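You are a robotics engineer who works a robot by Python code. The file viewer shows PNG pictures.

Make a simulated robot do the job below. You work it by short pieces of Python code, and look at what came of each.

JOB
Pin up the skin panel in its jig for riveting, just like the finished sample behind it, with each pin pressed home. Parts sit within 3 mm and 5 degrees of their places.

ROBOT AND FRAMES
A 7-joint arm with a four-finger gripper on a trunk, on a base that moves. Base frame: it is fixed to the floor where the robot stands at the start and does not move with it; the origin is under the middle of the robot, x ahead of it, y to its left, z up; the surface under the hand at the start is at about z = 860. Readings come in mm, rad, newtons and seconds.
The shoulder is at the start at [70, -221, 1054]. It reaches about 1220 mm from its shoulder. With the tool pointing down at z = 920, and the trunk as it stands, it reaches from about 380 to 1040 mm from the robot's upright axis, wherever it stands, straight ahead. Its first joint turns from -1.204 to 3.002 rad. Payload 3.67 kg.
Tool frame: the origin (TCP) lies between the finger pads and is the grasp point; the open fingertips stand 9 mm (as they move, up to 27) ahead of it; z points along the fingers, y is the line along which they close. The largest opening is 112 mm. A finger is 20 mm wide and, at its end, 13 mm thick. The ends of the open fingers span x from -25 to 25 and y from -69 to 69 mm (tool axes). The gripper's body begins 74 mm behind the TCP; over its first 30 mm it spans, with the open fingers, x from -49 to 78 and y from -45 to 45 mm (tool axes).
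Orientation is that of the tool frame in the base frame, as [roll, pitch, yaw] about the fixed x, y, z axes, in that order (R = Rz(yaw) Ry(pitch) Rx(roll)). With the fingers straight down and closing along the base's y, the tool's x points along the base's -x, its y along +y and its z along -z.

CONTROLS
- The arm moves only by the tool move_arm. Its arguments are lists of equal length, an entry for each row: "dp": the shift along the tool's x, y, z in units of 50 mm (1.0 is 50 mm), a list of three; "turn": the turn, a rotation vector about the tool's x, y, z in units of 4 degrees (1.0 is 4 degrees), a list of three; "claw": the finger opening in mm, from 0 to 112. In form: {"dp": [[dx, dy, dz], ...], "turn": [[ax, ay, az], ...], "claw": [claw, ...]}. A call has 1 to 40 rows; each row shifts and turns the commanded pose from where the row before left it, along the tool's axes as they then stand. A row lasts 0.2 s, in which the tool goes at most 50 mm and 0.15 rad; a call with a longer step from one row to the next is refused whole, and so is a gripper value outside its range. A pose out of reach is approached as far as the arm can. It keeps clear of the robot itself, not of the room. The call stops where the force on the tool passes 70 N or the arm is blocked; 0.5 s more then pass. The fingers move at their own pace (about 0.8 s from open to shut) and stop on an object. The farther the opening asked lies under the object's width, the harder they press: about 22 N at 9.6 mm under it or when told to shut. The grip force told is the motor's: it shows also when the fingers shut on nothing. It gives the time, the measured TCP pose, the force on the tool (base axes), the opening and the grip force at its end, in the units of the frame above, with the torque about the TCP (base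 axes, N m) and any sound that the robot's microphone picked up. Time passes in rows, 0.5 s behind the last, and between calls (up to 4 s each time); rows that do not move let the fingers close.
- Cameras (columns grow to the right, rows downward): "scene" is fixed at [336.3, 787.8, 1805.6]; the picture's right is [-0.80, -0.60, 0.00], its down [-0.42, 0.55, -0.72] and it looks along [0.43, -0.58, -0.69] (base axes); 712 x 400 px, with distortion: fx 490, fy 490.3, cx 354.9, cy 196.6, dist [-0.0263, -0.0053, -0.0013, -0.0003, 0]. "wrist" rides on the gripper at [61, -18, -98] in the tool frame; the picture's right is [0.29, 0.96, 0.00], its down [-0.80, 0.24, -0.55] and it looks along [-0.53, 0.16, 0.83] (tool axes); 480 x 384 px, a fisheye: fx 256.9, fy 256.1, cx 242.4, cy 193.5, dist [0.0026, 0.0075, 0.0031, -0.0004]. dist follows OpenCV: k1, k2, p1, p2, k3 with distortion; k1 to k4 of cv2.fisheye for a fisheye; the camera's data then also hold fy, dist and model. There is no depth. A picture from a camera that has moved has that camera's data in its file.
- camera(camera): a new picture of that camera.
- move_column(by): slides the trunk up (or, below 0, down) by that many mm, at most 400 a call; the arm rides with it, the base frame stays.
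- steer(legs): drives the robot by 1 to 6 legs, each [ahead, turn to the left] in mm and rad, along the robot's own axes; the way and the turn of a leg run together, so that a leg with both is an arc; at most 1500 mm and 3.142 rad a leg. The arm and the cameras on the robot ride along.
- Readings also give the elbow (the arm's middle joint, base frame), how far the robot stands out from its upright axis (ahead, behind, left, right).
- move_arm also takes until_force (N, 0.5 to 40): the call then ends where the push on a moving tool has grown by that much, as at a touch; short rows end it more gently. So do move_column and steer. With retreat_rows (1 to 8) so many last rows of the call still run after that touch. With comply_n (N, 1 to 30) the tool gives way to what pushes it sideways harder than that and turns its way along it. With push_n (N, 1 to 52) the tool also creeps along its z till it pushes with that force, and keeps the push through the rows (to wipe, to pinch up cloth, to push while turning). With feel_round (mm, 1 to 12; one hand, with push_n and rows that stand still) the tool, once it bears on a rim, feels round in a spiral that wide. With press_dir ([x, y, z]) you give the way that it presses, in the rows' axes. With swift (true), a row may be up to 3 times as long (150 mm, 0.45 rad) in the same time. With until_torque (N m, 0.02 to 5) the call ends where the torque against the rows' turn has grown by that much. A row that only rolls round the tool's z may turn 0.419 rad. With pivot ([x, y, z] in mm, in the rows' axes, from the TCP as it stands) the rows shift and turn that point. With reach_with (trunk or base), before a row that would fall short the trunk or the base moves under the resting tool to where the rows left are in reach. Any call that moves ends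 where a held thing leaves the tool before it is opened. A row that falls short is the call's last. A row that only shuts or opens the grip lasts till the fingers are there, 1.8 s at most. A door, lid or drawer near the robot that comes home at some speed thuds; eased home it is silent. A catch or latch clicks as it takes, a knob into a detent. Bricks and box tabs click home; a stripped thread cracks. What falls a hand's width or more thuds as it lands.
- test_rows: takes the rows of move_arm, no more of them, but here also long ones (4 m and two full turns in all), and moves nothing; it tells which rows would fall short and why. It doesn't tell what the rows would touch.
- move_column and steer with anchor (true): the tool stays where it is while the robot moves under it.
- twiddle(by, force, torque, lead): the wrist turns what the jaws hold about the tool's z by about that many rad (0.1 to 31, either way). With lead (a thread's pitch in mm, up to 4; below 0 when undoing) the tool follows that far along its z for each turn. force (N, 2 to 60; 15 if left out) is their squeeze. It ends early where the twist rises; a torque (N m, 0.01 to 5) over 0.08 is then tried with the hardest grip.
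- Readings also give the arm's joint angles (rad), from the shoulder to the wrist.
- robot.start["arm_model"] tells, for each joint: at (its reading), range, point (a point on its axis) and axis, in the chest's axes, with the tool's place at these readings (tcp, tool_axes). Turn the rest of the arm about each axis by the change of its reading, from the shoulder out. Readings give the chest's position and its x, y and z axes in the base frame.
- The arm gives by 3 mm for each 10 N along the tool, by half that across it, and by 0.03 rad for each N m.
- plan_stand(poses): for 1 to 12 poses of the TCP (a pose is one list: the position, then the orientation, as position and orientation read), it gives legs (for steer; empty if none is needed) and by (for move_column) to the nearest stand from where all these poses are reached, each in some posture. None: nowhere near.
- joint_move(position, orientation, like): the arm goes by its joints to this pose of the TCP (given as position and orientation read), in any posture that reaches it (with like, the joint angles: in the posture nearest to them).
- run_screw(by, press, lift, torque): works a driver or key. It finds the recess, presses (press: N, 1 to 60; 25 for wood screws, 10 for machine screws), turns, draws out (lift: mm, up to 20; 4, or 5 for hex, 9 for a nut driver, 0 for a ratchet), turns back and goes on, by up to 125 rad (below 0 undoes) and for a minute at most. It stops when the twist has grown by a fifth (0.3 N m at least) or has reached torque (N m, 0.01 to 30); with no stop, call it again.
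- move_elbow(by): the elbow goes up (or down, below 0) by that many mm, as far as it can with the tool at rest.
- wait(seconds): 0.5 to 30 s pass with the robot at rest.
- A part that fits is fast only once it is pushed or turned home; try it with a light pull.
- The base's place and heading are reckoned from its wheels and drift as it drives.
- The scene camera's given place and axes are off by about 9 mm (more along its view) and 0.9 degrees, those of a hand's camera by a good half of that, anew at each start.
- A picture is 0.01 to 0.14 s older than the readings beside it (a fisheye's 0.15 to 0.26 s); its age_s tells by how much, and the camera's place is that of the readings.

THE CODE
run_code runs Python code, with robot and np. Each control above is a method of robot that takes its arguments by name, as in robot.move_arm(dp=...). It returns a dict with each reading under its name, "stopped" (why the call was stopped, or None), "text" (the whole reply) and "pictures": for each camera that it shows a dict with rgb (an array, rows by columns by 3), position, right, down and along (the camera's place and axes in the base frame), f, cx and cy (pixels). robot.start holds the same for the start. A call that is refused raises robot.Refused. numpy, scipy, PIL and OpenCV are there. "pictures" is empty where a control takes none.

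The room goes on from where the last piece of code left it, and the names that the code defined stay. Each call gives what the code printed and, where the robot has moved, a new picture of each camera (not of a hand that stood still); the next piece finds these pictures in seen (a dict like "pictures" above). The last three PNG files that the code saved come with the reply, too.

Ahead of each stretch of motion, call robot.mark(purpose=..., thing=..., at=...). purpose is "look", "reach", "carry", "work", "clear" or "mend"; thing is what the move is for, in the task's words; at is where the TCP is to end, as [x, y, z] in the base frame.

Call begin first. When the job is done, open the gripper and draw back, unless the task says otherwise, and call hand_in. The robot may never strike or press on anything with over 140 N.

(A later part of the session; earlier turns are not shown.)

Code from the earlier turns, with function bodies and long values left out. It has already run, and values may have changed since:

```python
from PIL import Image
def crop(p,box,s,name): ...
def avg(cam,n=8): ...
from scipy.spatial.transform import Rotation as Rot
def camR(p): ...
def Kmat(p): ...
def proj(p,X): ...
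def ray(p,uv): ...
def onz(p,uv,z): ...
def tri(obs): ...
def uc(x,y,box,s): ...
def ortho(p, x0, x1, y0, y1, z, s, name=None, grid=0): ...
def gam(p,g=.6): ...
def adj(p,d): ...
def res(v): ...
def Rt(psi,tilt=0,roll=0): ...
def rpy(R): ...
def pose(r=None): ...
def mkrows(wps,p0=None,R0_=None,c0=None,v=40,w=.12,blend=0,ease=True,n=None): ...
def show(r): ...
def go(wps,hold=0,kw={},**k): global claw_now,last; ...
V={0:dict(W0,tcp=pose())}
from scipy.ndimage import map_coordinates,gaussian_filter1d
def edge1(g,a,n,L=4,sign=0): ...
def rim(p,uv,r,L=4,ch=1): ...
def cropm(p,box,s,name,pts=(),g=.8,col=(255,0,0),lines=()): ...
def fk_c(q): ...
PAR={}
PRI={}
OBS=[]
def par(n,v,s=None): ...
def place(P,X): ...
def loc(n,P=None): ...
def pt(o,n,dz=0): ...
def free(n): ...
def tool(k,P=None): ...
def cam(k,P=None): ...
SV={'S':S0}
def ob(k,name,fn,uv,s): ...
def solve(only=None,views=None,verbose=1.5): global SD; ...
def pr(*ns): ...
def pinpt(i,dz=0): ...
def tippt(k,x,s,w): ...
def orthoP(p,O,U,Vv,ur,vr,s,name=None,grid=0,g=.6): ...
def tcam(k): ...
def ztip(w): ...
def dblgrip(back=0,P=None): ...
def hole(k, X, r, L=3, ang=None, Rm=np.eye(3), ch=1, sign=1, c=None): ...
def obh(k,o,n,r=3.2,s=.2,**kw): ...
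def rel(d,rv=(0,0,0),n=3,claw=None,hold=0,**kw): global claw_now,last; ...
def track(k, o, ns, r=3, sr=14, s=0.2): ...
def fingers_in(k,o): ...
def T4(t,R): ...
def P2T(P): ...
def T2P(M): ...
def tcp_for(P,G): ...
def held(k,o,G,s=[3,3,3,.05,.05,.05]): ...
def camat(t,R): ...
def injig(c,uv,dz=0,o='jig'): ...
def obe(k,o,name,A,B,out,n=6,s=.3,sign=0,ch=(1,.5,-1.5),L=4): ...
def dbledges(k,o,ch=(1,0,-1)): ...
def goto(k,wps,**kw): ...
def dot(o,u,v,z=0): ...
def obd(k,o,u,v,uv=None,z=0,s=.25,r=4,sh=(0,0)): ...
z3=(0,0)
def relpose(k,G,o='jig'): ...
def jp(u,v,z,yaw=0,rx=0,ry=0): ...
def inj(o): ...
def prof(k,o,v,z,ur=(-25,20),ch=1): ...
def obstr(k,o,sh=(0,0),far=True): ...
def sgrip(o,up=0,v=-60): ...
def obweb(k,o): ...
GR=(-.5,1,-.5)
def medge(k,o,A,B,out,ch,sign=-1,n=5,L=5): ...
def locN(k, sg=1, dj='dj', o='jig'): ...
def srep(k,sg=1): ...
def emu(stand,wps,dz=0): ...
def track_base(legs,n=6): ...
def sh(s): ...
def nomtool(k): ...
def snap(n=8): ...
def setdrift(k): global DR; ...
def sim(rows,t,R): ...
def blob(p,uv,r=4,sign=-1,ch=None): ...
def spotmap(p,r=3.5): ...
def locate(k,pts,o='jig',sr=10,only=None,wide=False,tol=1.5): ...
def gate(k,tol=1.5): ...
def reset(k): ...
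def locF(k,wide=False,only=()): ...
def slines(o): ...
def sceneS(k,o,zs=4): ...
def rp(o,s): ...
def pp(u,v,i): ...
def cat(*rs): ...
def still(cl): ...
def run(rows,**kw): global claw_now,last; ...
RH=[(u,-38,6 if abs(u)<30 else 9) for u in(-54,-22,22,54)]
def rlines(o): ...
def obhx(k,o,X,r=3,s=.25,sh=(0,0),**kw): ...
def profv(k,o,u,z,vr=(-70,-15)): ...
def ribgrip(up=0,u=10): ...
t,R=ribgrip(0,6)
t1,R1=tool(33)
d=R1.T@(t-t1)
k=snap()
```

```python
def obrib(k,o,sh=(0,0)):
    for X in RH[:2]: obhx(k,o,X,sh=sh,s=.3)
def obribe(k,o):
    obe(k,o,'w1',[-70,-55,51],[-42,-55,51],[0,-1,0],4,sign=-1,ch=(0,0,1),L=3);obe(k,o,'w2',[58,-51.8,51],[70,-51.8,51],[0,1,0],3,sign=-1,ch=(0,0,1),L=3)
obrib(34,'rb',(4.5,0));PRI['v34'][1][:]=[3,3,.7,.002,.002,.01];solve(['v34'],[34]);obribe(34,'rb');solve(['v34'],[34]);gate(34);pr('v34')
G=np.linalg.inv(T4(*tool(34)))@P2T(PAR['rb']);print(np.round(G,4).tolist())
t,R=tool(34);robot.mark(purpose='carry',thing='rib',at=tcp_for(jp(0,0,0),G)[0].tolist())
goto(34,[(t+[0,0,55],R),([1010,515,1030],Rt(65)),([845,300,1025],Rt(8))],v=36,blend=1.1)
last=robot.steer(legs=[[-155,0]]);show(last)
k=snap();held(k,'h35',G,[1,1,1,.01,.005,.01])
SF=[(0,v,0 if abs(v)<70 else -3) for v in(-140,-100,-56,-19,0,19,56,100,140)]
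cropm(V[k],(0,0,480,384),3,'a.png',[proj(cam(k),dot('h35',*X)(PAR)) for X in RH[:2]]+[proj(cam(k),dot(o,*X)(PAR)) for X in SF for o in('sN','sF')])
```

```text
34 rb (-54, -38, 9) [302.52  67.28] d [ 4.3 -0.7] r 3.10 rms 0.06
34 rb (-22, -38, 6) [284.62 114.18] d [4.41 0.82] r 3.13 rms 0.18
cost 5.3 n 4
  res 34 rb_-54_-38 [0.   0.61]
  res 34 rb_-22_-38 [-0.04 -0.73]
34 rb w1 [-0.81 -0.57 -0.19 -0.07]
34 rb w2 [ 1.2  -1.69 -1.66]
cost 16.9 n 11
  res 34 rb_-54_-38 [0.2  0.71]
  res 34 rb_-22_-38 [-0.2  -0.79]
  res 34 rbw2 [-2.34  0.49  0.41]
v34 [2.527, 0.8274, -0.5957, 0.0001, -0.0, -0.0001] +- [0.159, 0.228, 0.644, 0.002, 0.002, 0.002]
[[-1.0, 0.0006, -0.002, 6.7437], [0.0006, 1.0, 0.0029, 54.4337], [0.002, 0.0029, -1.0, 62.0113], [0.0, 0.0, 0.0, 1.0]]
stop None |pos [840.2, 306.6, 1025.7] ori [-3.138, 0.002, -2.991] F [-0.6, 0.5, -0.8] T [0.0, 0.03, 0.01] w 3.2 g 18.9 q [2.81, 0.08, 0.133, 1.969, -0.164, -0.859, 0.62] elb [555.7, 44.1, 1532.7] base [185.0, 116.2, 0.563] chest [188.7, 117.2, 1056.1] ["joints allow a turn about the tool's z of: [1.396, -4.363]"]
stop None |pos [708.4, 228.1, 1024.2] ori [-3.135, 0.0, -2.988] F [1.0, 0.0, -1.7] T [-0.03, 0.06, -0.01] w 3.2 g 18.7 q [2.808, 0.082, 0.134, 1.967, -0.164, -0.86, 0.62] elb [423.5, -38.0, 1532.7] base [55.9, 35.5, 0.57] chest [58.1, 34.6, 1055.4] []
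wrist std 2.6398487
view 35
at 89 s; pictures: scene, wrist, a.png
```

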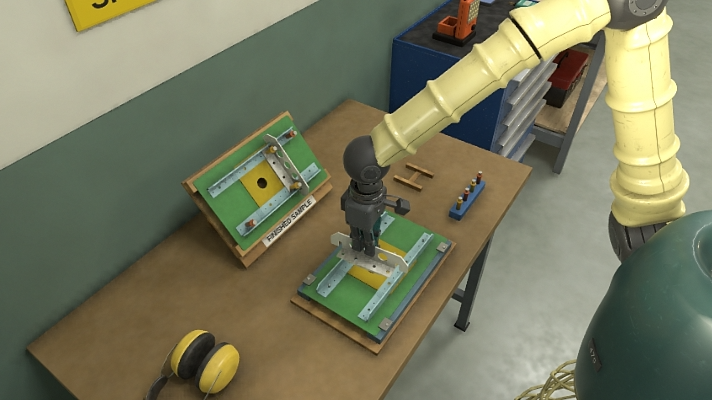

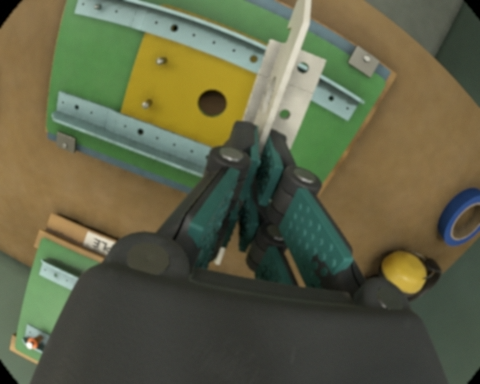

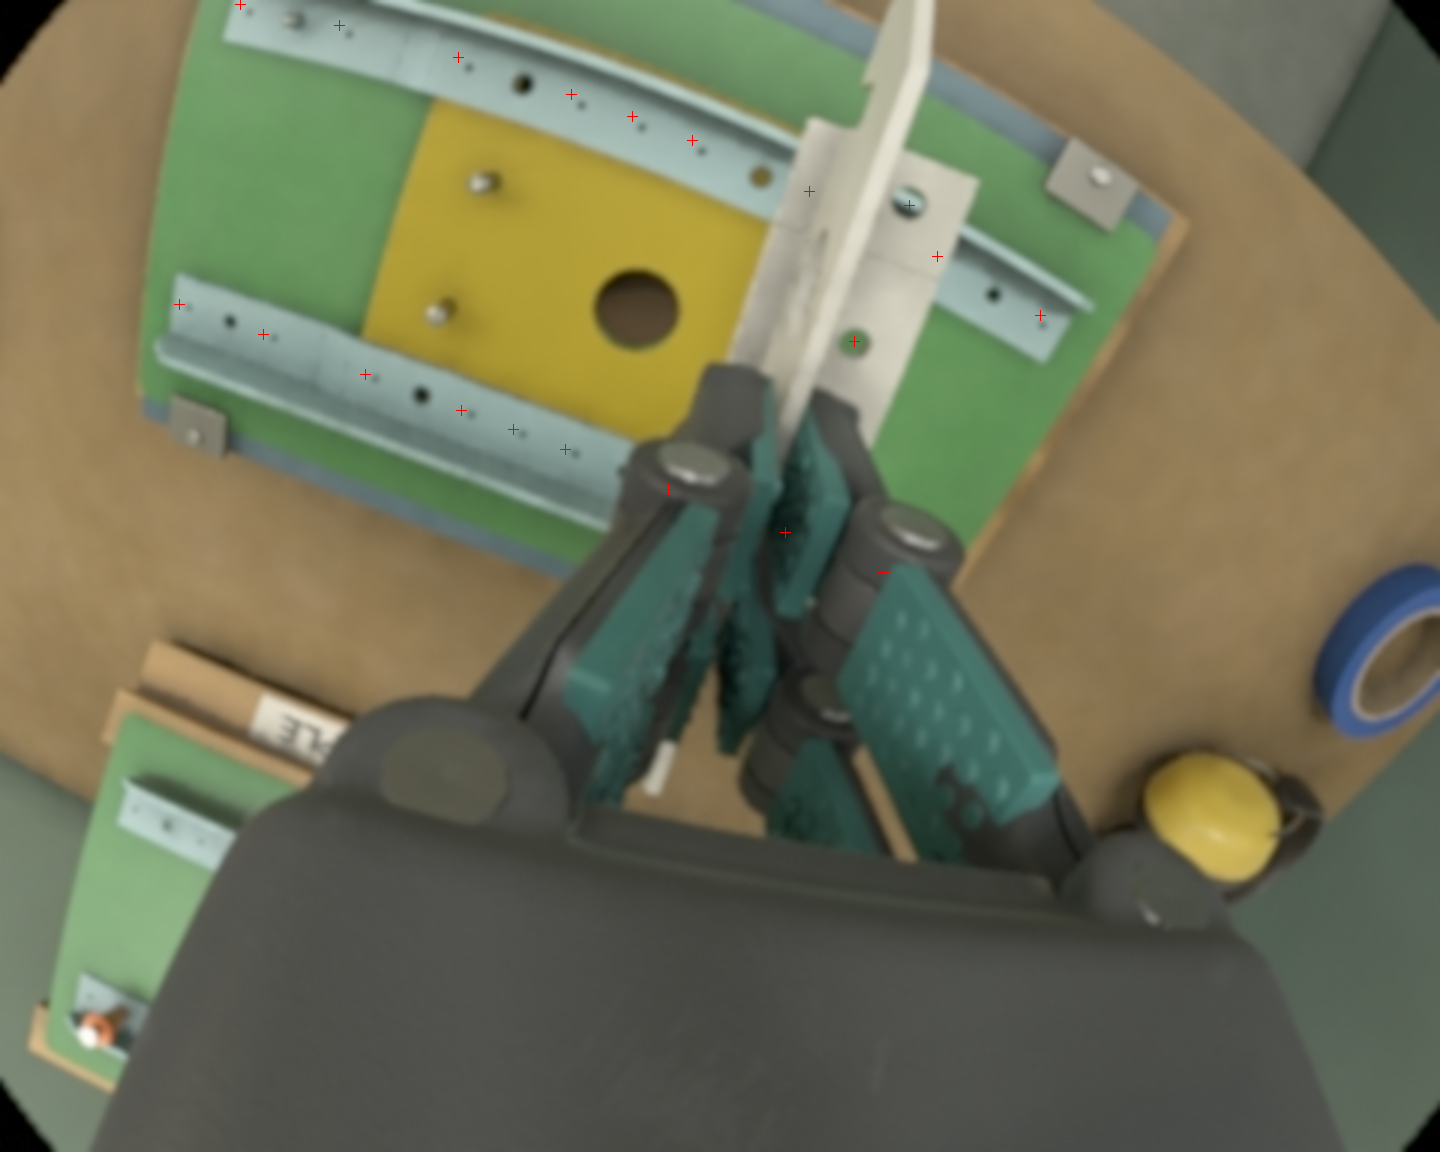

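```python
RH=[(u,-38,9) for u in(-54,-22,22,54)]
for i,(k,name,fn,uv,s) in enumerate(list(OBS)):
    if name.startswith('rb_'): OBS[i]=(k,name,dot('rb',int(name.split('_')[1]),-38,9),uv,s)
solve(['v33','v32','rb'],[32,33]);pr('rb')
for k in(32,33):
    for u,z in((-66,51),(62,51)):profv(k,'rb',u,z,(-60,-45))
k=35
locate(k,[X for X in SF if X[1] in(-100,-56,-19,0,19,140)],'sN',wide=True)
locate(k,[X for X in SF if X[1] in(-140,-100,-56,-19,0,19)],'sF',wide=True,sr=3)
obh(k,'dj','big',13.7,.3,ch=0)
obe(k,'jig','en',[-100,20,0],[-100,50,0],[-1,0,0],3,sign=-1,ch=GR);obe(k,'jig','ef',[100,-100,0],[100,20,0],[1,0,0],5,sign=-1,ch=GR,L=2.5)
obe(k,'jig','el',[-85,164,0],[10,164,0],[0,1,0],5,sign=-1,ch=GR);obe(k,'jig','er',[-45,-164,0],[80,-164,0],[0,-1,0],5,sign=-1,ch=GR)
solve(['v35','sN','sF'],[35,26,28,19]);gate(k);print(inj('sN'),inj('sF'));setdrift(k)
# sF keeps the turned frame of the second stringer
```

```text
cost 3.1 n 14
rb [1003.26, 605.7357, 852.3264, 1.5035] +- [0.381, 0.392, 0.478, 0.002]
32 -66 51 cam [-51.91 -72.71 211.78] [(-57.7, 6), (-55.0, 60), (-51.7, -58)]
32 62 51 cam [-51.91 -72.71 211.78] [(-54.9, 42), (-51.5, -39)]
33 -66 51 cam [-55.93 -72.68 165.42] [(-59.1, 5), (-54.5, 74), (-51.4, -72)]
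33 62 51 cam [-55.93 -72.68 165.42] [(-54.8, 51), (-51.5, -46)]
shift [2 3]
cost 2.0 n 12
shift [ 0 -1]
(0, -100, -3) blob ran off [260.07 175.02] -> [187.32 -18.16]
(0, -56, 0) blob ran off [224.64 161.  ] -> [211.91 149.32]
cost 42.7 n 20
  res 35 sN_0_-100 [ 0.65 -0.04]
  res 35 sN_0_140 [-0.58 -0.33]
  res 35 sF_0_-140 [2.97 2.77]
Traceback (most recent call last):
  File "code60", line 10, in <module>
    locate(k,[X for X in SF if X[1] in(-140,-100,-56,-19,0,19)],'sF',wide=True,sr=3)
    ~~~~~~^^^^^^^^^^^^^^^^^^^^^^^^^^^^^^^^^^^^^^^^^^^^^^^^^^^^^^^^^^^^^^^^^^^^^^^^^^
  File "code46", line 23, in locate
    solve(only or ['v%d'%k],[k]);gate(k,tol)
                                 ~~~~^^^^^^^
  File "code46", line 33, in gate
    assert m<tol and n>=3,'bad fit %.1f px, %d obs'%(m,n)
           ^^^^^^^^^^^^^^
AssertionError: bad fit 3.0 px, 10 obs
at 89 s; pictures: none, as the robot has not moved
```

```python
k=35;OBS[:]=[o for o in OBS if not(o[0]==35 and o[1].startswith('sF'))];solve(['v35'],[35])
def sub(vs): return [X for X in SF if X[1] in vs]
locate(k,sub((140,100,56,19,0,-19)),'sF',wide=True,sr=3)
obh(k,'dj','big',13.7,.3,ch=0)
obe(k,'jig','en',[-100,25,0],[-100,45,0],[-1,0,0],3,sign=-1,ch=GR);obe(k,'jig','ef',[100,-100,0],[100,20,0],[1,0,0],5,sign=-1,ch=GR,L=2.5)
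obe(k,'jig','el',[-85,164,0],[10,164,0],[0,1,0],5,sign=-1,ch=GR);obe(k,'jig','er',[-45,-164,0],[80,-164,0],[0,-1,0],5,sign=-1,ch=GR)
solve(['v35','sN','sF'],[35]);gate(k);print(inj('sN'),inj('sF'));setdrift(k)
def obribe(k,o):
    obe(k,o,'w1',[-70,-54.7,51],[-50,-54.7,51],[0,-1,0],4,sign=-1,ch=(0,0,1),L=3);obe(k,o,'w2',[63,-51.5,51],[70,-51.5,51],[0,1,0],3,sign=-1,ch=(0,0,1),L=3)
obribe(34,'rb');solve(['v34'],[34]);gate(34)
G=np.linalg.inv(T4(*tool(34)))@P2T(PAR['rb']);print(np.round(G,4).tolist())
held(k,'h35',G,[1,1,.7,.01,.005,.01]);obhx(k,'h35',RH[1],ch=2);obribe(k,'h35');solve(['h35'],[35]);gate(35)
G=np.linalg.inv(T4(*tool(35)))@P2T(PAR['h35']);print(np.round(G,4).tolist())
goto(35,[tcp_for(jp(0,8,42),G),tcp_for(jp(0,0,24),G)],v=28,blend=.6)
k=snap();held(k,'h36',G,[1,1,.5,.01,.005,.005])
cropm(V[k],(0,0,480,384),3,'a.png',[proj(cam(k),dot('h36',*X)(PAR)) for X in RH[:2]]+[proj(cam(k),dot(o,*X)(PAR)) for X in SF for o in('sN','sF')])
```

```text
cost 2.0 n 12
shift [ 0 -1]
cost 10.8 n 24
  res 35 sN_0_-100 [ 0.61 -0.21]
35 dj big [211.64 103.04] d [-0.03  0.05] r 13.39 rms 0.13
35 jig en [0.28 0.15 0.14]
35 jig ef [-0.07 -0.02 -0.24 -0.22 -0.21]
35 jig el [0.98 0.68 0.74 0.49 0.41]
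35 jig er [1.52 1.48 1.43 1.2  1.04]
cost 12.3 n 44
[-53.393, -0.3121, 6.2624, -0.0, 0.0, 0.0] [54.0947, 0.1337, 5.8043, -3.1379, 0.0, 0.0]
drift at tool [-1.52 -9.03  1.97] yaw -0.0071
34 rb w1 [0.08 0.16 0.2  0.38]
34 rb w2 [-0.94 -1.09 -0.95]
cost 1.3 n 11
[[-1.0, -0.0042, -0.0021, 6.7989], [-0.0042, 1.0, 0.0025, 53.9838], [0.0021, 0.0025, -1.0, 62.4536], [0.0, 0.0, 0.0, 1.0]]
35 h35 (-22, -38, 9) [284.5  114.03] d [-0.1  0.1] r 3.28 rms 0.11
35 h35 w1 [0.32 0.36 0.25 0.26]
35 h35 w2 [-0.58 -0.32 -0.27]
cost 8.1 n 53
[[-1.0, -0.005, -0.0028, 6.6931], [-0.005, 1.0, 0.0007, 53.9016], [0.0028, 0.0007, -1.0, 62.4159], [0.0, 0.0, 0.0, 1.0]]
stop None |pos [718.7, 118.4, 975.1] ori [3.141, 0.005, -3.112] F [-0.3, -0.6, -0.7] T [0.0, -0.02, -0.02] w 3.2 g 18.4 q [2.834, 0.148, -0.037, 2.115, -0.201, -0.716, 0.607] elb [437.3, -74.8, 1535.2] base [56.4, 35.8, 0.57] chest [55.6, 33.8, 1055.0] ["joints allow a turn about the tool's z of: [1.745, -4.363]"]
wrist std 2.9044049
view 36
at 91 s; pictures: scene, wrist, a.png
```

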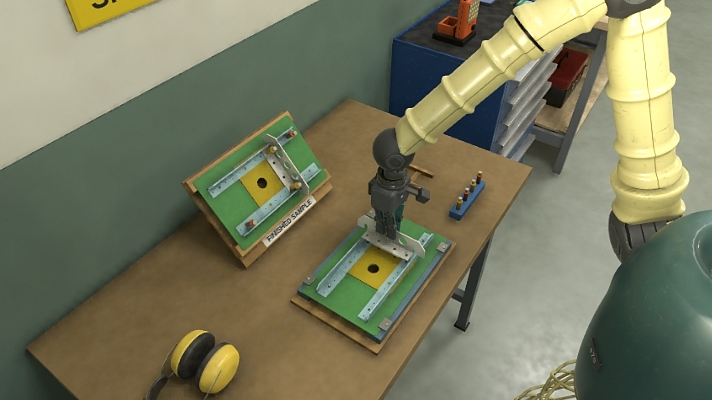

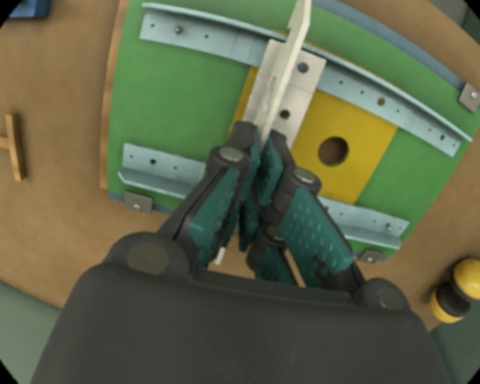

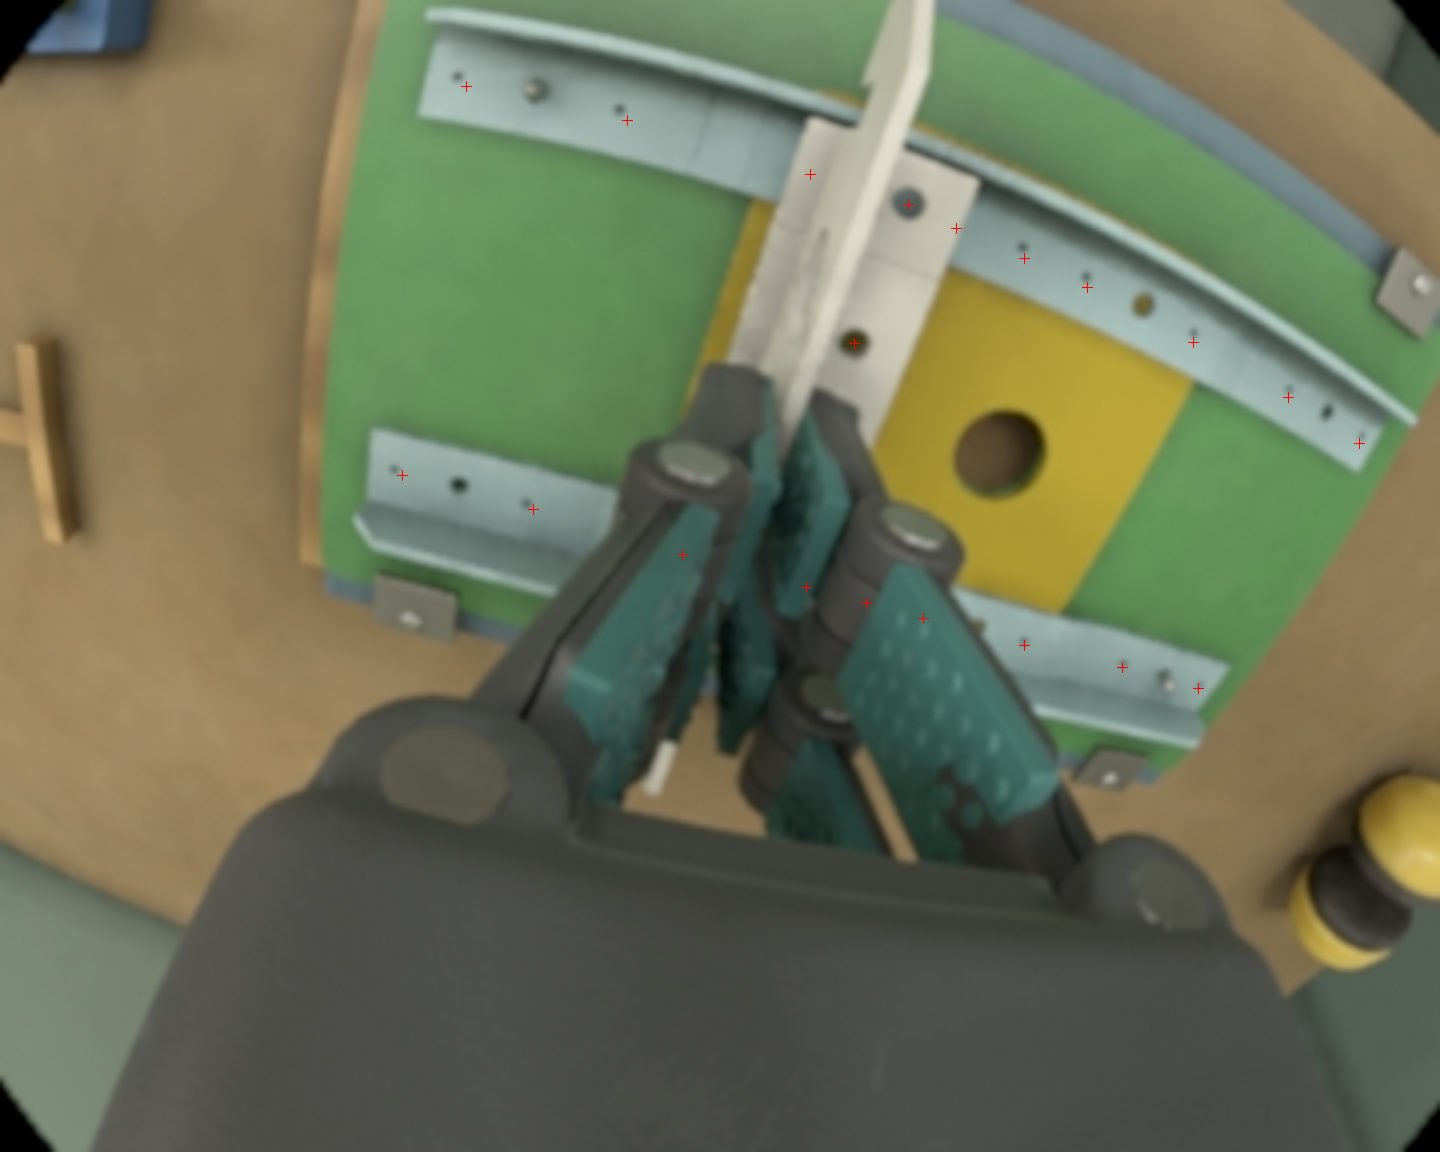

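```python
def locR(k,only=()):
    locate(k,sub((-140,-100,0,19,56,100,140)),'sN',wide=True);locate(k,sub((140,100,-56,-100)),'sF',wide=True,sr=2)
    obh(k,'dj','big',13.7,.4,ch=0)
    obe(k,'jig','en',[-100,5,0],[-100,100,0],[-1,0,0],4,sign=-1,ch=GR);obe(k,'jig','el',[-50,164.5,0],[70,164.5,0],[0,1,0],5,sign=-1,ch=GR);obe(k,'jig','er',[-55,-164.3,0],[80,-164.3,0],[0,-1,0],5,sign=-1,ch=GR)
    solve(['v%d'%k]+list(only),[k]);gate(k);pr('v%d'%k)
def rrep(k):
    P=relpose(k,G);print('rel',np.round(P,4).tolist(),[place(P,X)-X for X in RH[1:3]])
locR(36);solve(['v35','v36','sN','sF'],[35,36]);print(inj('sN'),inj('sF'));setdrift(36)
held(36,'h36',G,[1,1,.5,.01,.005,.005]);obhx(36,'h36',RH[1],ch=2);obhx(36,'h36',RH[0],ch=0);obribe(36,'h36');solve(['h36'],[36]);gate(36)
G=np.linalg.inv(T4(*tool(36)))@P2T(PAR['h36']);rrep(36)
assert np.abs(relpose(36,G)[:2]).max()<4
goto(36,[tcp_for(jp(0,0,17),G)],n=3)
k=snap();locR(k);rrep(k)
cropm(V[k],(245,30,345,140),10,'a.png',[proj(cam(k),pt('jig','dN','dh')(PAR))],g=.7)
```

```text
shift [-1 -3]
cost 0.8 n 14
shift [0 0]
cost 1.0 n 22
36 dj big [333.05 151.44] d [-0.43 -0.16] r 13.36 rms 0.06
36 jig en [-0.29 -0.23 -0.19 -0.11]
36 jig el [ 0.17  0.04 -0.06 -0.09 -0.13]
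36 jig er [0.71 0.43 0.32 0.44 0.23]
cost 3.5 n 38
v36 [2.2177, 2.0965, -1.4815, -0.0011, 0.0, 0.0009] +- [0.162, 0.159, 0.152, 0.001, 0.002, 0.001]
cost 15.5 n 91
[-53.4257, -0.2209, 6.2506, 0.0004, 0.0, 0.0] [53.9947, 0.2575, 5.8525, -3.1377, 0.0, 0.0]
drift at tool [-0.11 -6.9  -1.47] yaw -0.0078
36 h36 (-22, -38, 9) [284.44 114.  ] d [-0. -0.] r 3.02 rms 0.11
36 h36 (-54, -38, 9) [302.43  67.33] d [ 0.15 -0.22] r 3.33 rms 0.12
36 h36 w1 [0.04 0.09 0.   0.01]
36 h36 w2 [-0.01  0.09  0.14]
cost 2.1 n 49
rel [1.0304, 2.0687, 21.5704, 0.0029, 0.0019, -0.0017] [array([ 1.12,  1.99, 21.46]), array([ 1.12,  2.12, 21.54])]
stop None |pos [717.8, 117.1, 970.6] ori [-3.141, -0.001, -3.117] F [0.0, 0.5, -1.1] T [-0.01, -0.02, -0.02] w 3.2 g 18.5 q [2.829, 0.148, -0.04, 2.121, -0.201, -0.71, 0.607] elb [439.4, -79.6, 1532.1] base [56.4, 35.8, 0.57] chest [55.8, 33.9, 1054.9] ["joints allow a turn about the tool's z of: [1.745, -4.363]"]
wrist std 3.549968
view 37
shift [2 1]
cost 0.2 n 14
shift [0 0]
cost 0.6 n 22
37 dj big [337.77 155.85] d [-0.25 -0.18] r 13.39 rms 0.09
37 jig en [-0.19 -0.08 -0.    0.07]
37 jig el [0.32 0.29 0.18 0.12 0.12]
37 jig er [0.45 0.34 0.19 0.24 0.18]
cost 2.0 n 38
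v37 [-0.2226, -1.8775, 0.0518, -0.0002, -0.0002, -0.0001] +- [0.156, 0.152, 0.15, 0.001, 0.002, 0.001]
rel [0.0314, -1.5036, 17.5942, -0.0029, -0.0005, 0.0034] [array([-0.05, -1.44, 17.69]), array([-0.05, -1.56, 17.54])]
at 92 s; pictures: scene, wrist, a.png
```

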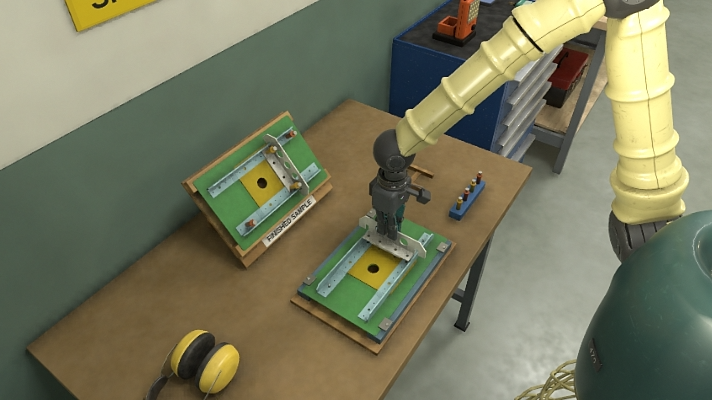

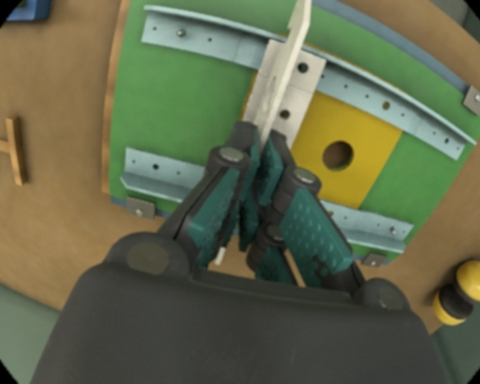

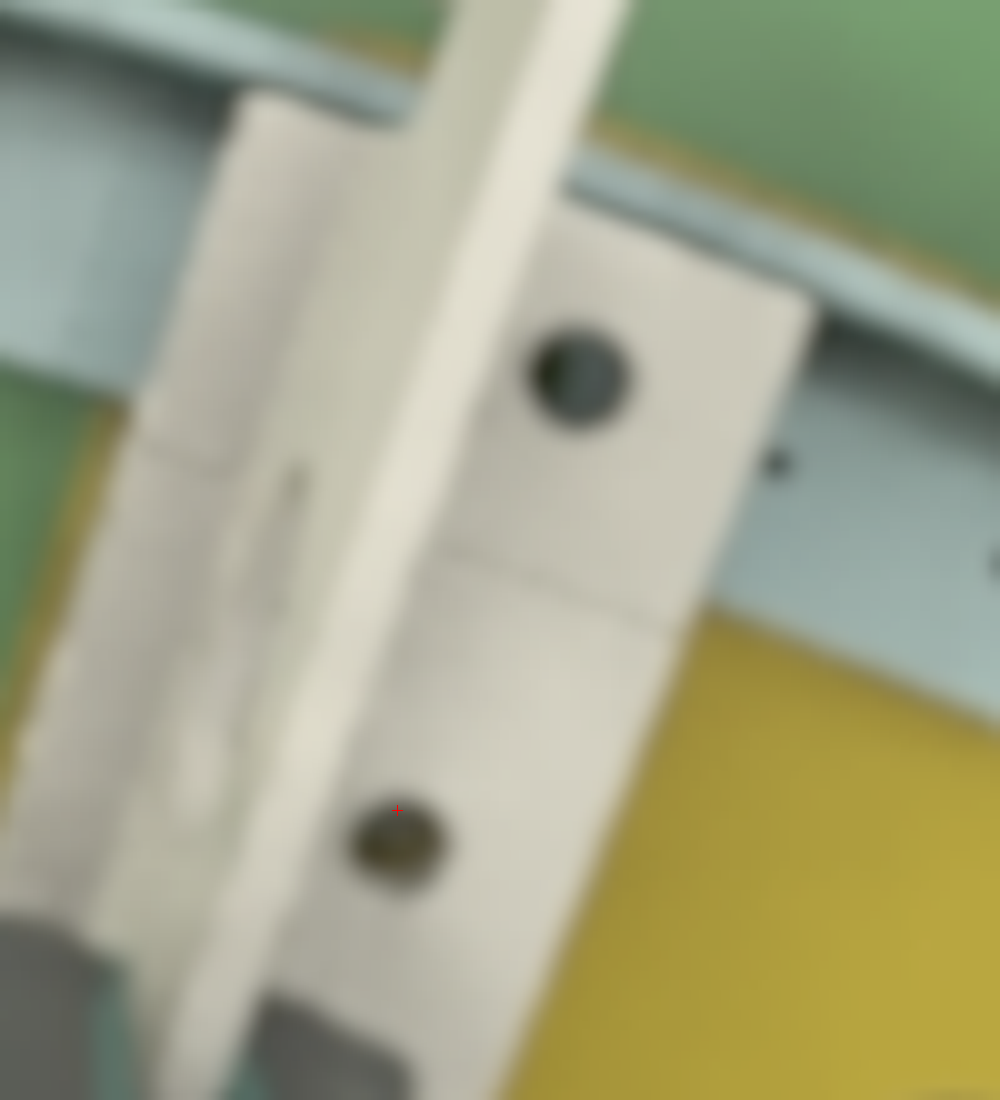

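```python
goto(37,[tcp_for(jp(0,-.45,13.8,-.001,0,.001),G)],n=2)
k=snap();locR(k);rrep(k)
cropm(V[k],(245,30,345,140),10,'a.png',[proj(cam(k),pt('jig','dN','dh')(PAR))],g=.7)
```

```text
stop None |pos [717.1, 115.6, 968.1] ori [-3.141, -0.001, -3.117] F [0.3, 0.2, -0.8] T [0.0, 0.0, 0.04] w 3.2 g 18.9 q [2.824, 0.148, -0.04, 2.122, -0.201, -0.703, 0.609] elb [440.3, -79.0, 1532.3] base [56.4, 35.8, 0.57] chest [55.7, 33.8, 1055.0] ["joints allow a turn about the tool's z of: [1.745, -4.363]"]
wrist std 3.8291848
view 38
shift [0 0]
cost 0.7 n 14
shift [0 0]
cost 1.1 n 22
38 dj big [337.46 158.12] d [-0.34 -0.16] r 13.40 rms 0.08
38 jig en [-0.16 -0.21 -0.04 -0.  ]
38 jig el [0.19 0.16 0.18 0.07 0.13]
38 jig er [0.54 0.2  0.15 0.29 0.02]
cost 2.5 n 38
v38 [-0.2477, 0.5304, -1.4251, 0.0002, 0.0004, -0.0005] +- [0.149, 0.147, 0.145, 0.001, 0.002, 0.001]
rel [-0.6656, -0.2694, 13.9136, -0.0027, -0.0012, 0.0043] [array([-0.73, -0.2 , 14.05]), array([-0.73, -0.32, 13.87])]
at 93 s; pictures: scene, wrist, a.png
```

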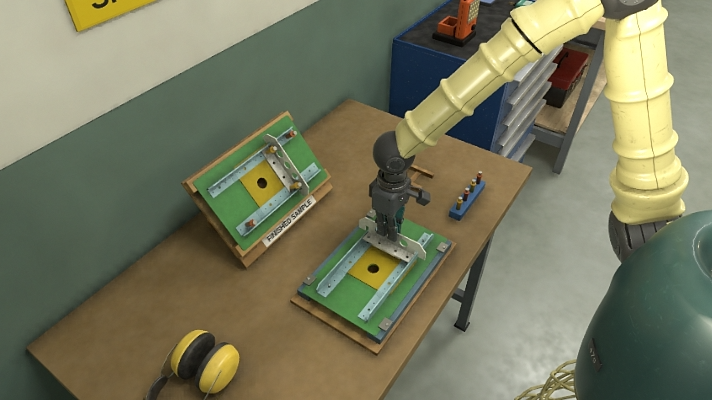

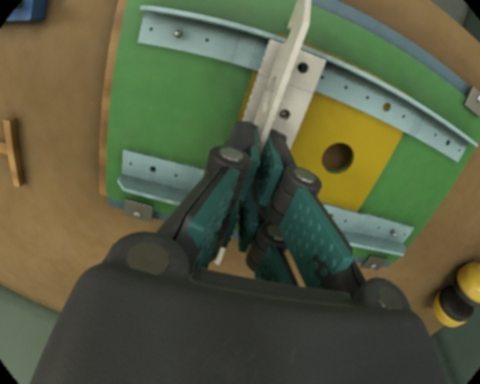

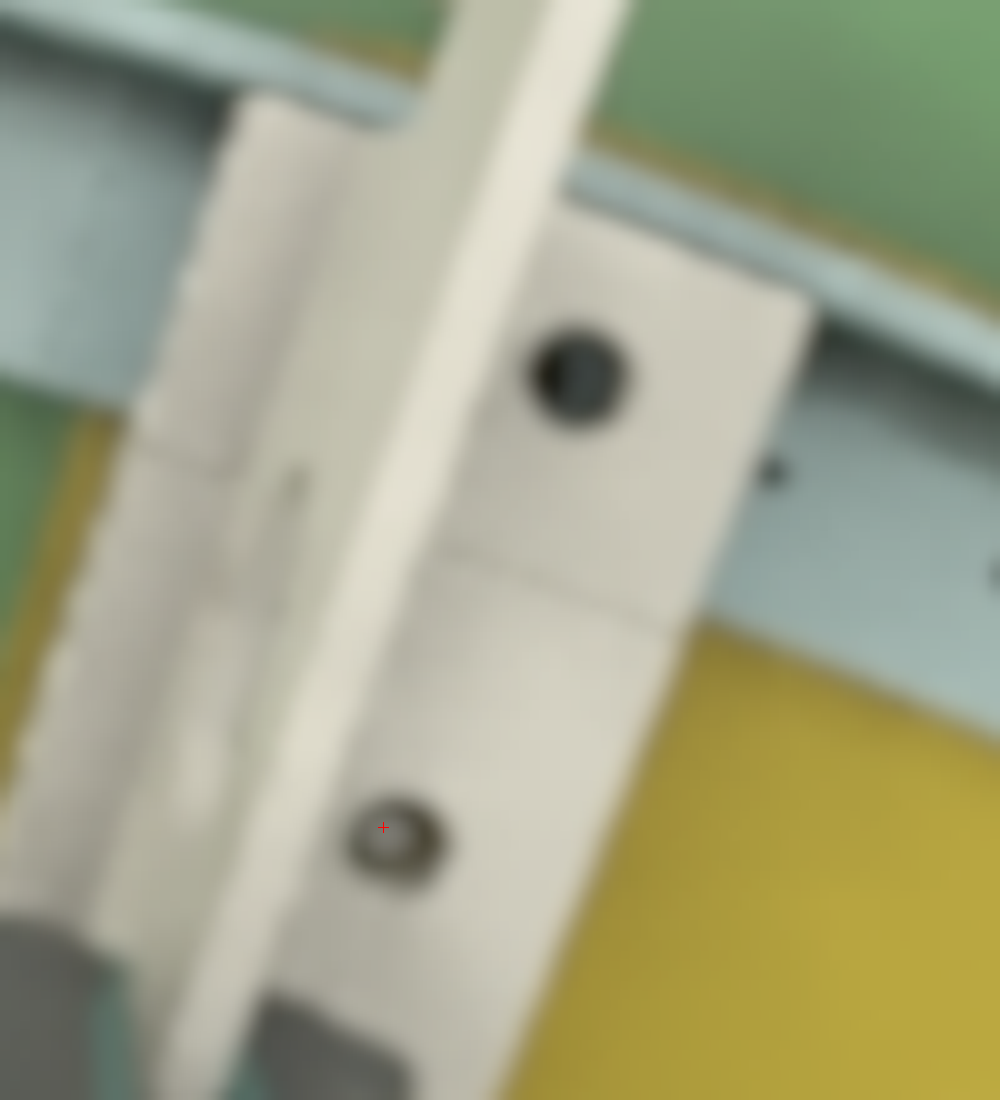

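```python
goto(38,[tcp_for(jp(-.2,-.1,12,-.001,0,.002),G),tcp_for(jp(-.2,-.1,-4,-.001,0,.002),G)],n=9,ease=False,kw=dict(until_force=6))
k=snap();locR(k);rrep(k)
held(k,'h39',G,[1,1,.5,.01,.005,.005]);obhx(k,'h39',RH[0],ch=2);obribe(k,'h39')
cropm(V[k],(245,30,345,140),10,'a.png',[proj(cam(k),pt('jig','dN','dh')(PAR))],g=.7)
SV['S39']=avg('scene',4);crop(gam(SV['S39'],.8),(345,205,440,290),12,'b.png')
```

```text
stop stopped in row 9: the force on the tool changed by as much as was asked; the commanded pose now lies on the row's line, as far along as the tool got |pos [718.1, 116.1, 952.9] ori [3.14, 0.002, -3.116] F [0.7, 2.5, -1.5] T [0.1, -0.1, 0.0] w 3.2 g 18.6 q [2.803, 0.155, -0.038, 2.131, -0.215, -0.668, 0.62] elb [449.6, -77.3, 1527.0] base [56.4, 35.8, 0.57] chest [55.9, 34.1, 1055.0] ["joints allow a turn about the tool's z of: [1.745, -4.363]", "stopped in row 9: the force on the tool changed by as much as was asked; the commanded pose now lies on the row's line, as far along as the tool got"]
wrist std 1.8912629
view 39
shift [0 1]
cost 0.5 n 14
shift [0 0]
cost 0.8 n 22
39 dj big [344.04 165.79] d [-0.24 -0.21] r 13.41 rms 0.08
39 jig en [-0.22 -0.17 -0.06  0.08]
39 jig el [ 0.53  0.07 -0.01 -0.    0.  ]
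39 jig er [0.55 0.3  0.19 0.14 0.15]
cost 2.5 n 38
v39 [-0.5146, -0.1965, -0.4227, -0.0014, 0.0005, 0.0003] +- [0.123, 0.126, 0.13, 0.001, 0.001, 0.001]
rel [0.0765, -0.3106, -0.9837, -0.0018, 0.002, 0.0013] [array([ 0.02, -0.29, -1.03]), array([ 0.02, -0.37, -1.09])]
39 h39 (-54, -38, 9) [303.26  67.61] d [0.92 0.2 ] r 3.10 rms 0.07
39 h39 w1 [0.78 0.74 0.7  0.67]
39 h39 w2 [-0.41 -0.35 -0.33]
scene std 0.6179259
at 96 s; pictures: scene, wrist, a.png, b.png
```

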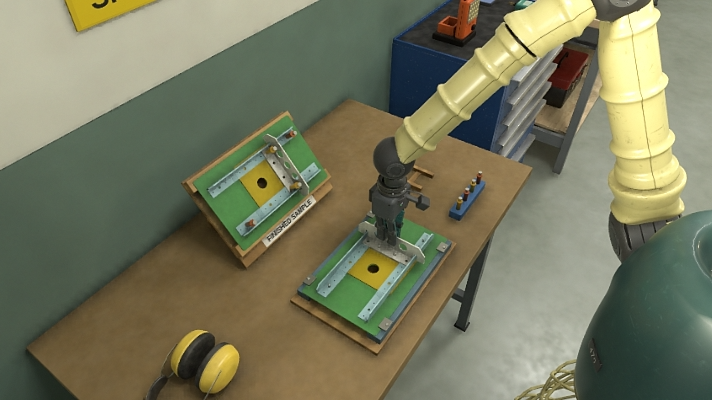

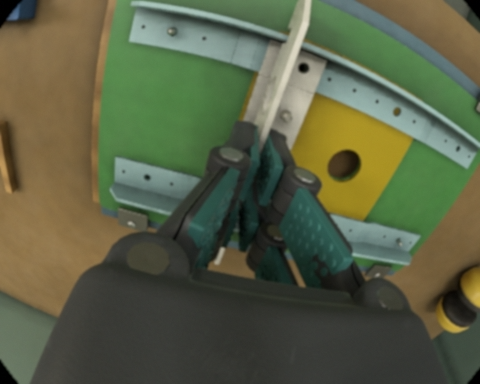

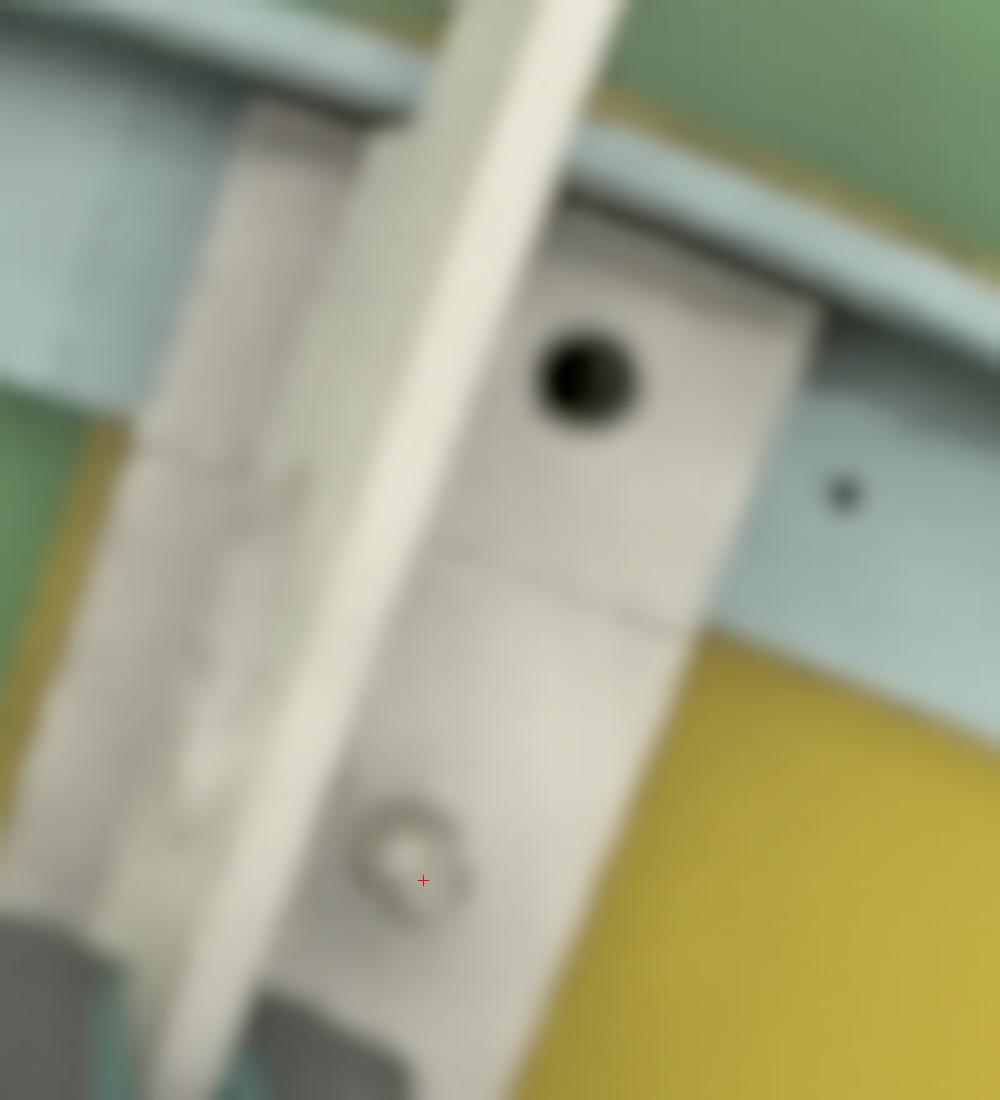

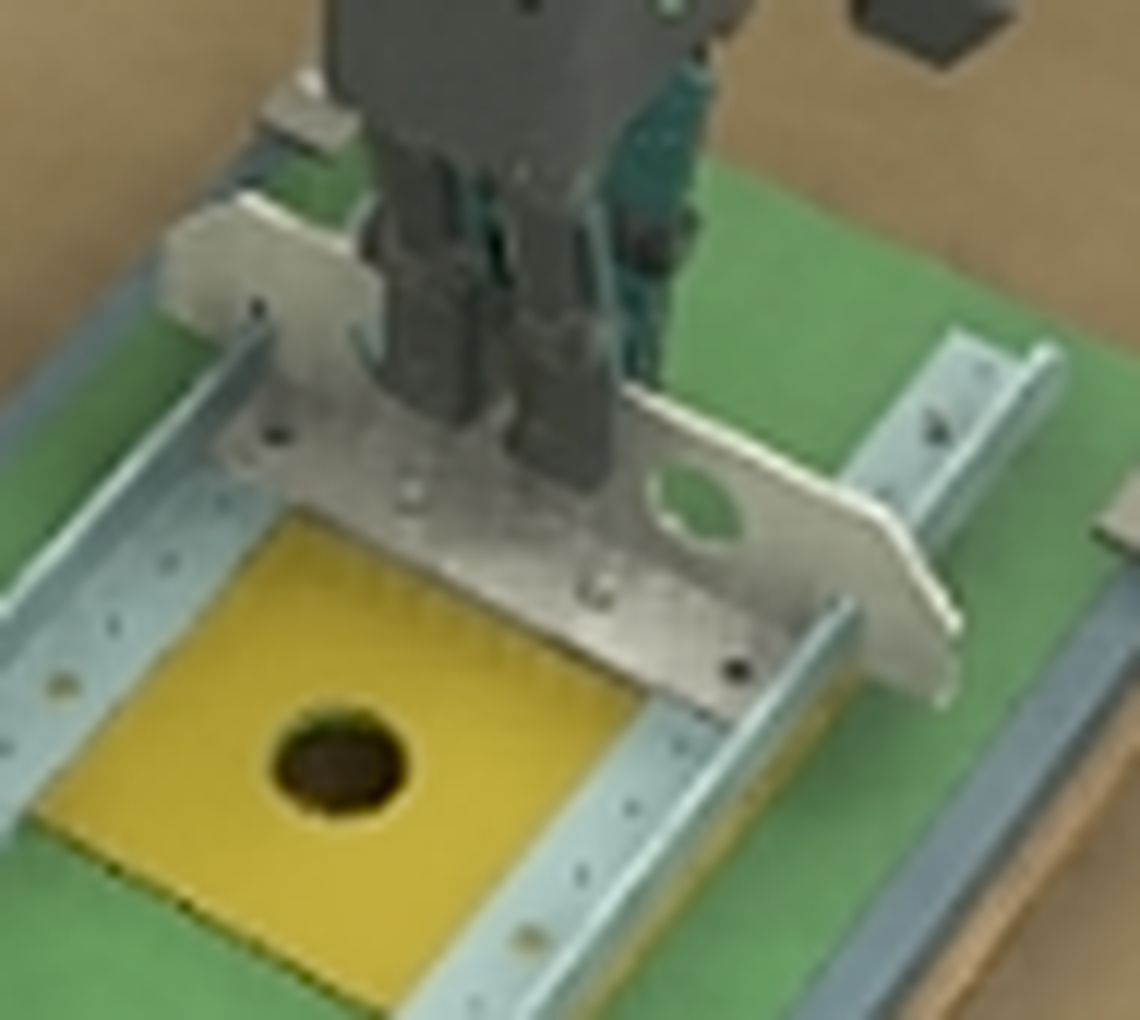

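```python
par('rj',jp(0,0,0)[:4],[.5,.5,.5,.01])
ims=[]
for k,i in((2,2),(2,1),(7,2),(7,1),(20,2),(20,1)):
    c=cam(k);X=pinpt(i)(PAR);d=X-c['position'];d[2]=0;d/=np.linalg.norm(d);U=np.array([d[1],-d[0],0]);print(k,i,'elev',np.degrees(np.arctan2(c['position'][2]-900,np.linalg.norm((X-c['position'])[:2]))))
    ims.append(orthoP(c,X,U,[0,0,-1],(-13,13),(-10,55),10,grid=5,g=.55))
Image.fromarray(np.hstack(ims)).save('a.png')
c=cam(2)
print(onz(c,uc(405,50,(385,140),7),855.5))
for nm,oo in {'top far -y':[(2,uc(521,62,(385,140),7)),(20,uc(1378,30,z3,3)),(1,uc(1119,365,z3,3))],'bot':[(2,uc(405,50,(385,140),7)),(20,uc(1344,33,z3,3)),(1,uc(1094,370,z3,3))]}.items():
    print(nm,tri([(cam(k),u) for k,u in oo]))
```

```text
2 2 elev 31.435849299604424
2 1 elev 30.08708120445958
7 2 elev 34.90340291235185
7 1 elev 33.34464564829086
20 2 elev 45.916358577575096
20 1 elev 46.39745898503212
[ 663.6  -267.17  855.5 ]
top far -y (array([ 660.86, -268.2 ,  874.9 ]), [array([-0.1,  0.5]), array([-0.7, -0.8]), array([0.8, 0.3])])
bot (array([ 659.76, -267.48,  852.92]), [array([0.4, 0.9]), array([-1.2, -0.4]), array([ 0.7, -0.4])])
at 96 s; pictures: a.png
```

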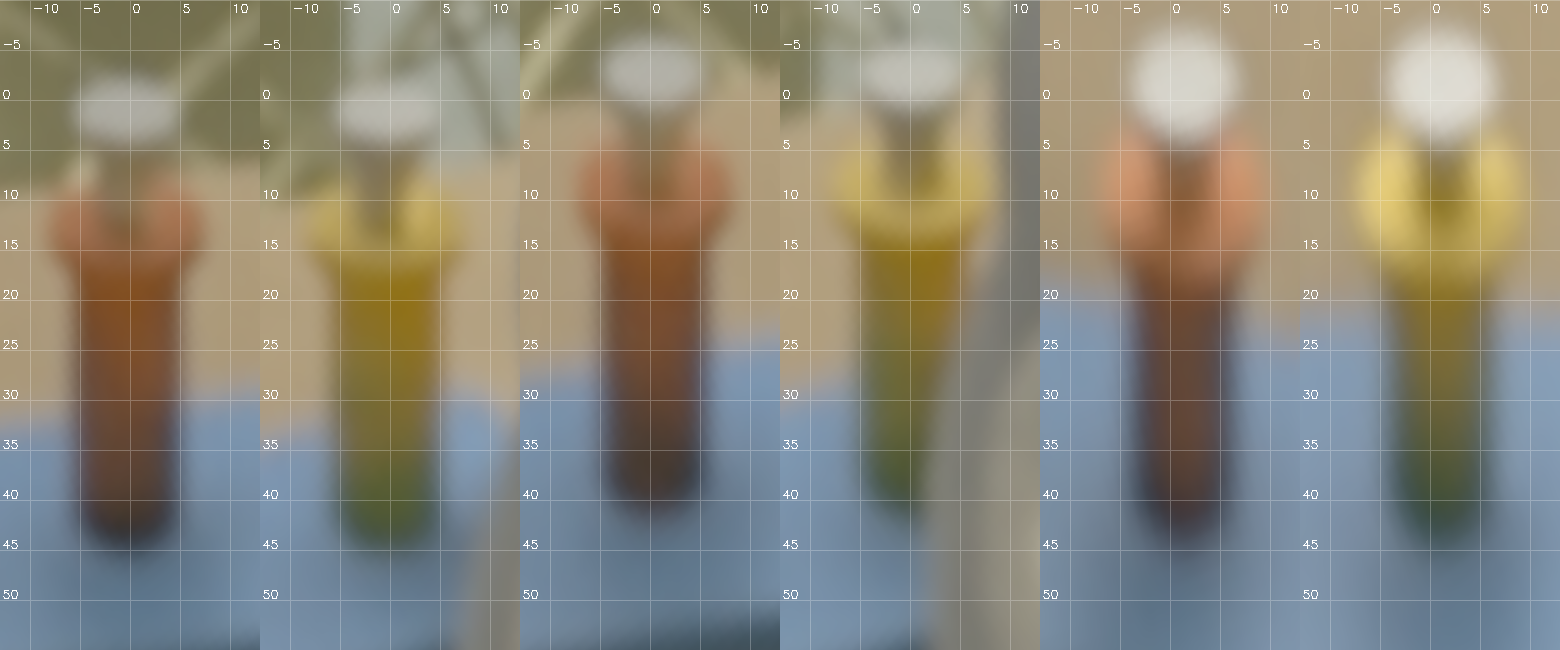

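```python
RP=Rt(91)
def pingrip(X,zc=20,up=0,R=RP): return np.array(X)+[0,0,-13.7+up]-R@[16.5,0,zc],R
t,R=tool(39);tp,_=pingrip(pinpt(1)(PAR),up=32);print(tp)
w1=[(t+[0,0,42],R,28),([690,0,1000],Rt(45),32),(tp+[0,0,15],RP,32),(tp,RP,32)]
rows=cat(still([14,24,28]),mkrows(w1,p0=t,R0_=R,c0=28,v=32,w=.135,blend=.7))
print(robot.test_rows(**cat(rows,dict(dp=[[0,0,.7]],turn=[[0,0,0]],claw=[32.])))['text'])
robot.mark(purpose='clear',thing='rib',at=(t+[0,0,42]).tolist())
run(cat(still([14,24,28]),mkrows(w1[:1],p0=t,R0_=R,c0=28,n=3)))
k=snap()
robot.mark(purpose='reach',thing='first brass pin',at=pingrip(pinpt(1)(PAR))[0].tolist())
go(w1[1:],p0=w1[0][0],R0_=R,v=35,w=.14,blend=.7)
k=snap()
cropm(V[k],(0,0,480,384),3,'a.png',[proj(cam(k),pinpt(i)(PAR)) for i in(1,2,3,4)])
cropm(V[k-1],(100,0,460,260),4,'b.png',[proj(cam(k-1),dot('rj',*X)(PAR)) for X in RH])
```

```text
[ 644.2  -107.6   956.79]
every row is in reach
stop None |pos [717.5, 115.5, 995.1] ori [-3.139, 0.008, -3.116] F [-0.3, 0.5, -0.5] T [-0.01, 0.06, 0.02] w 27.8 g 0.2 q [2.866, 0.148, -0.037, 2.108, -0.201, -0.754, 0.609] elb [424.4, -88.0, 1539.9] base [56.4, 35.8, 0.57] chest [55.9, 34.0, 1055.1] ["joints allow a turn about the tool's z of: [1.745, -4.363]"]
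wrist std 4.0850377
view 40
stop None |pos [647.4, -101.7, 957.5] ori [-3.137, -0.008, -1.545] F [-0.3, 0.4, -0.4] T [0.02, 0.04, 0.0] w 30.4 g 0.0 q [2.944, -0.01, -0.574, 2.403, 0.199, -0.579, -1.765] elb [349.7, -59.7, 1558.6] base [56.4, 35.8, 0.57] chest [55.9, 33.8, 1055.0] ["joints allow a turn about the tool's z of: [1.222, -1.222]"]
wrist std 2.9412813
view 41
at 102 s; pictures: scene, wrist, a.png, b.png
```

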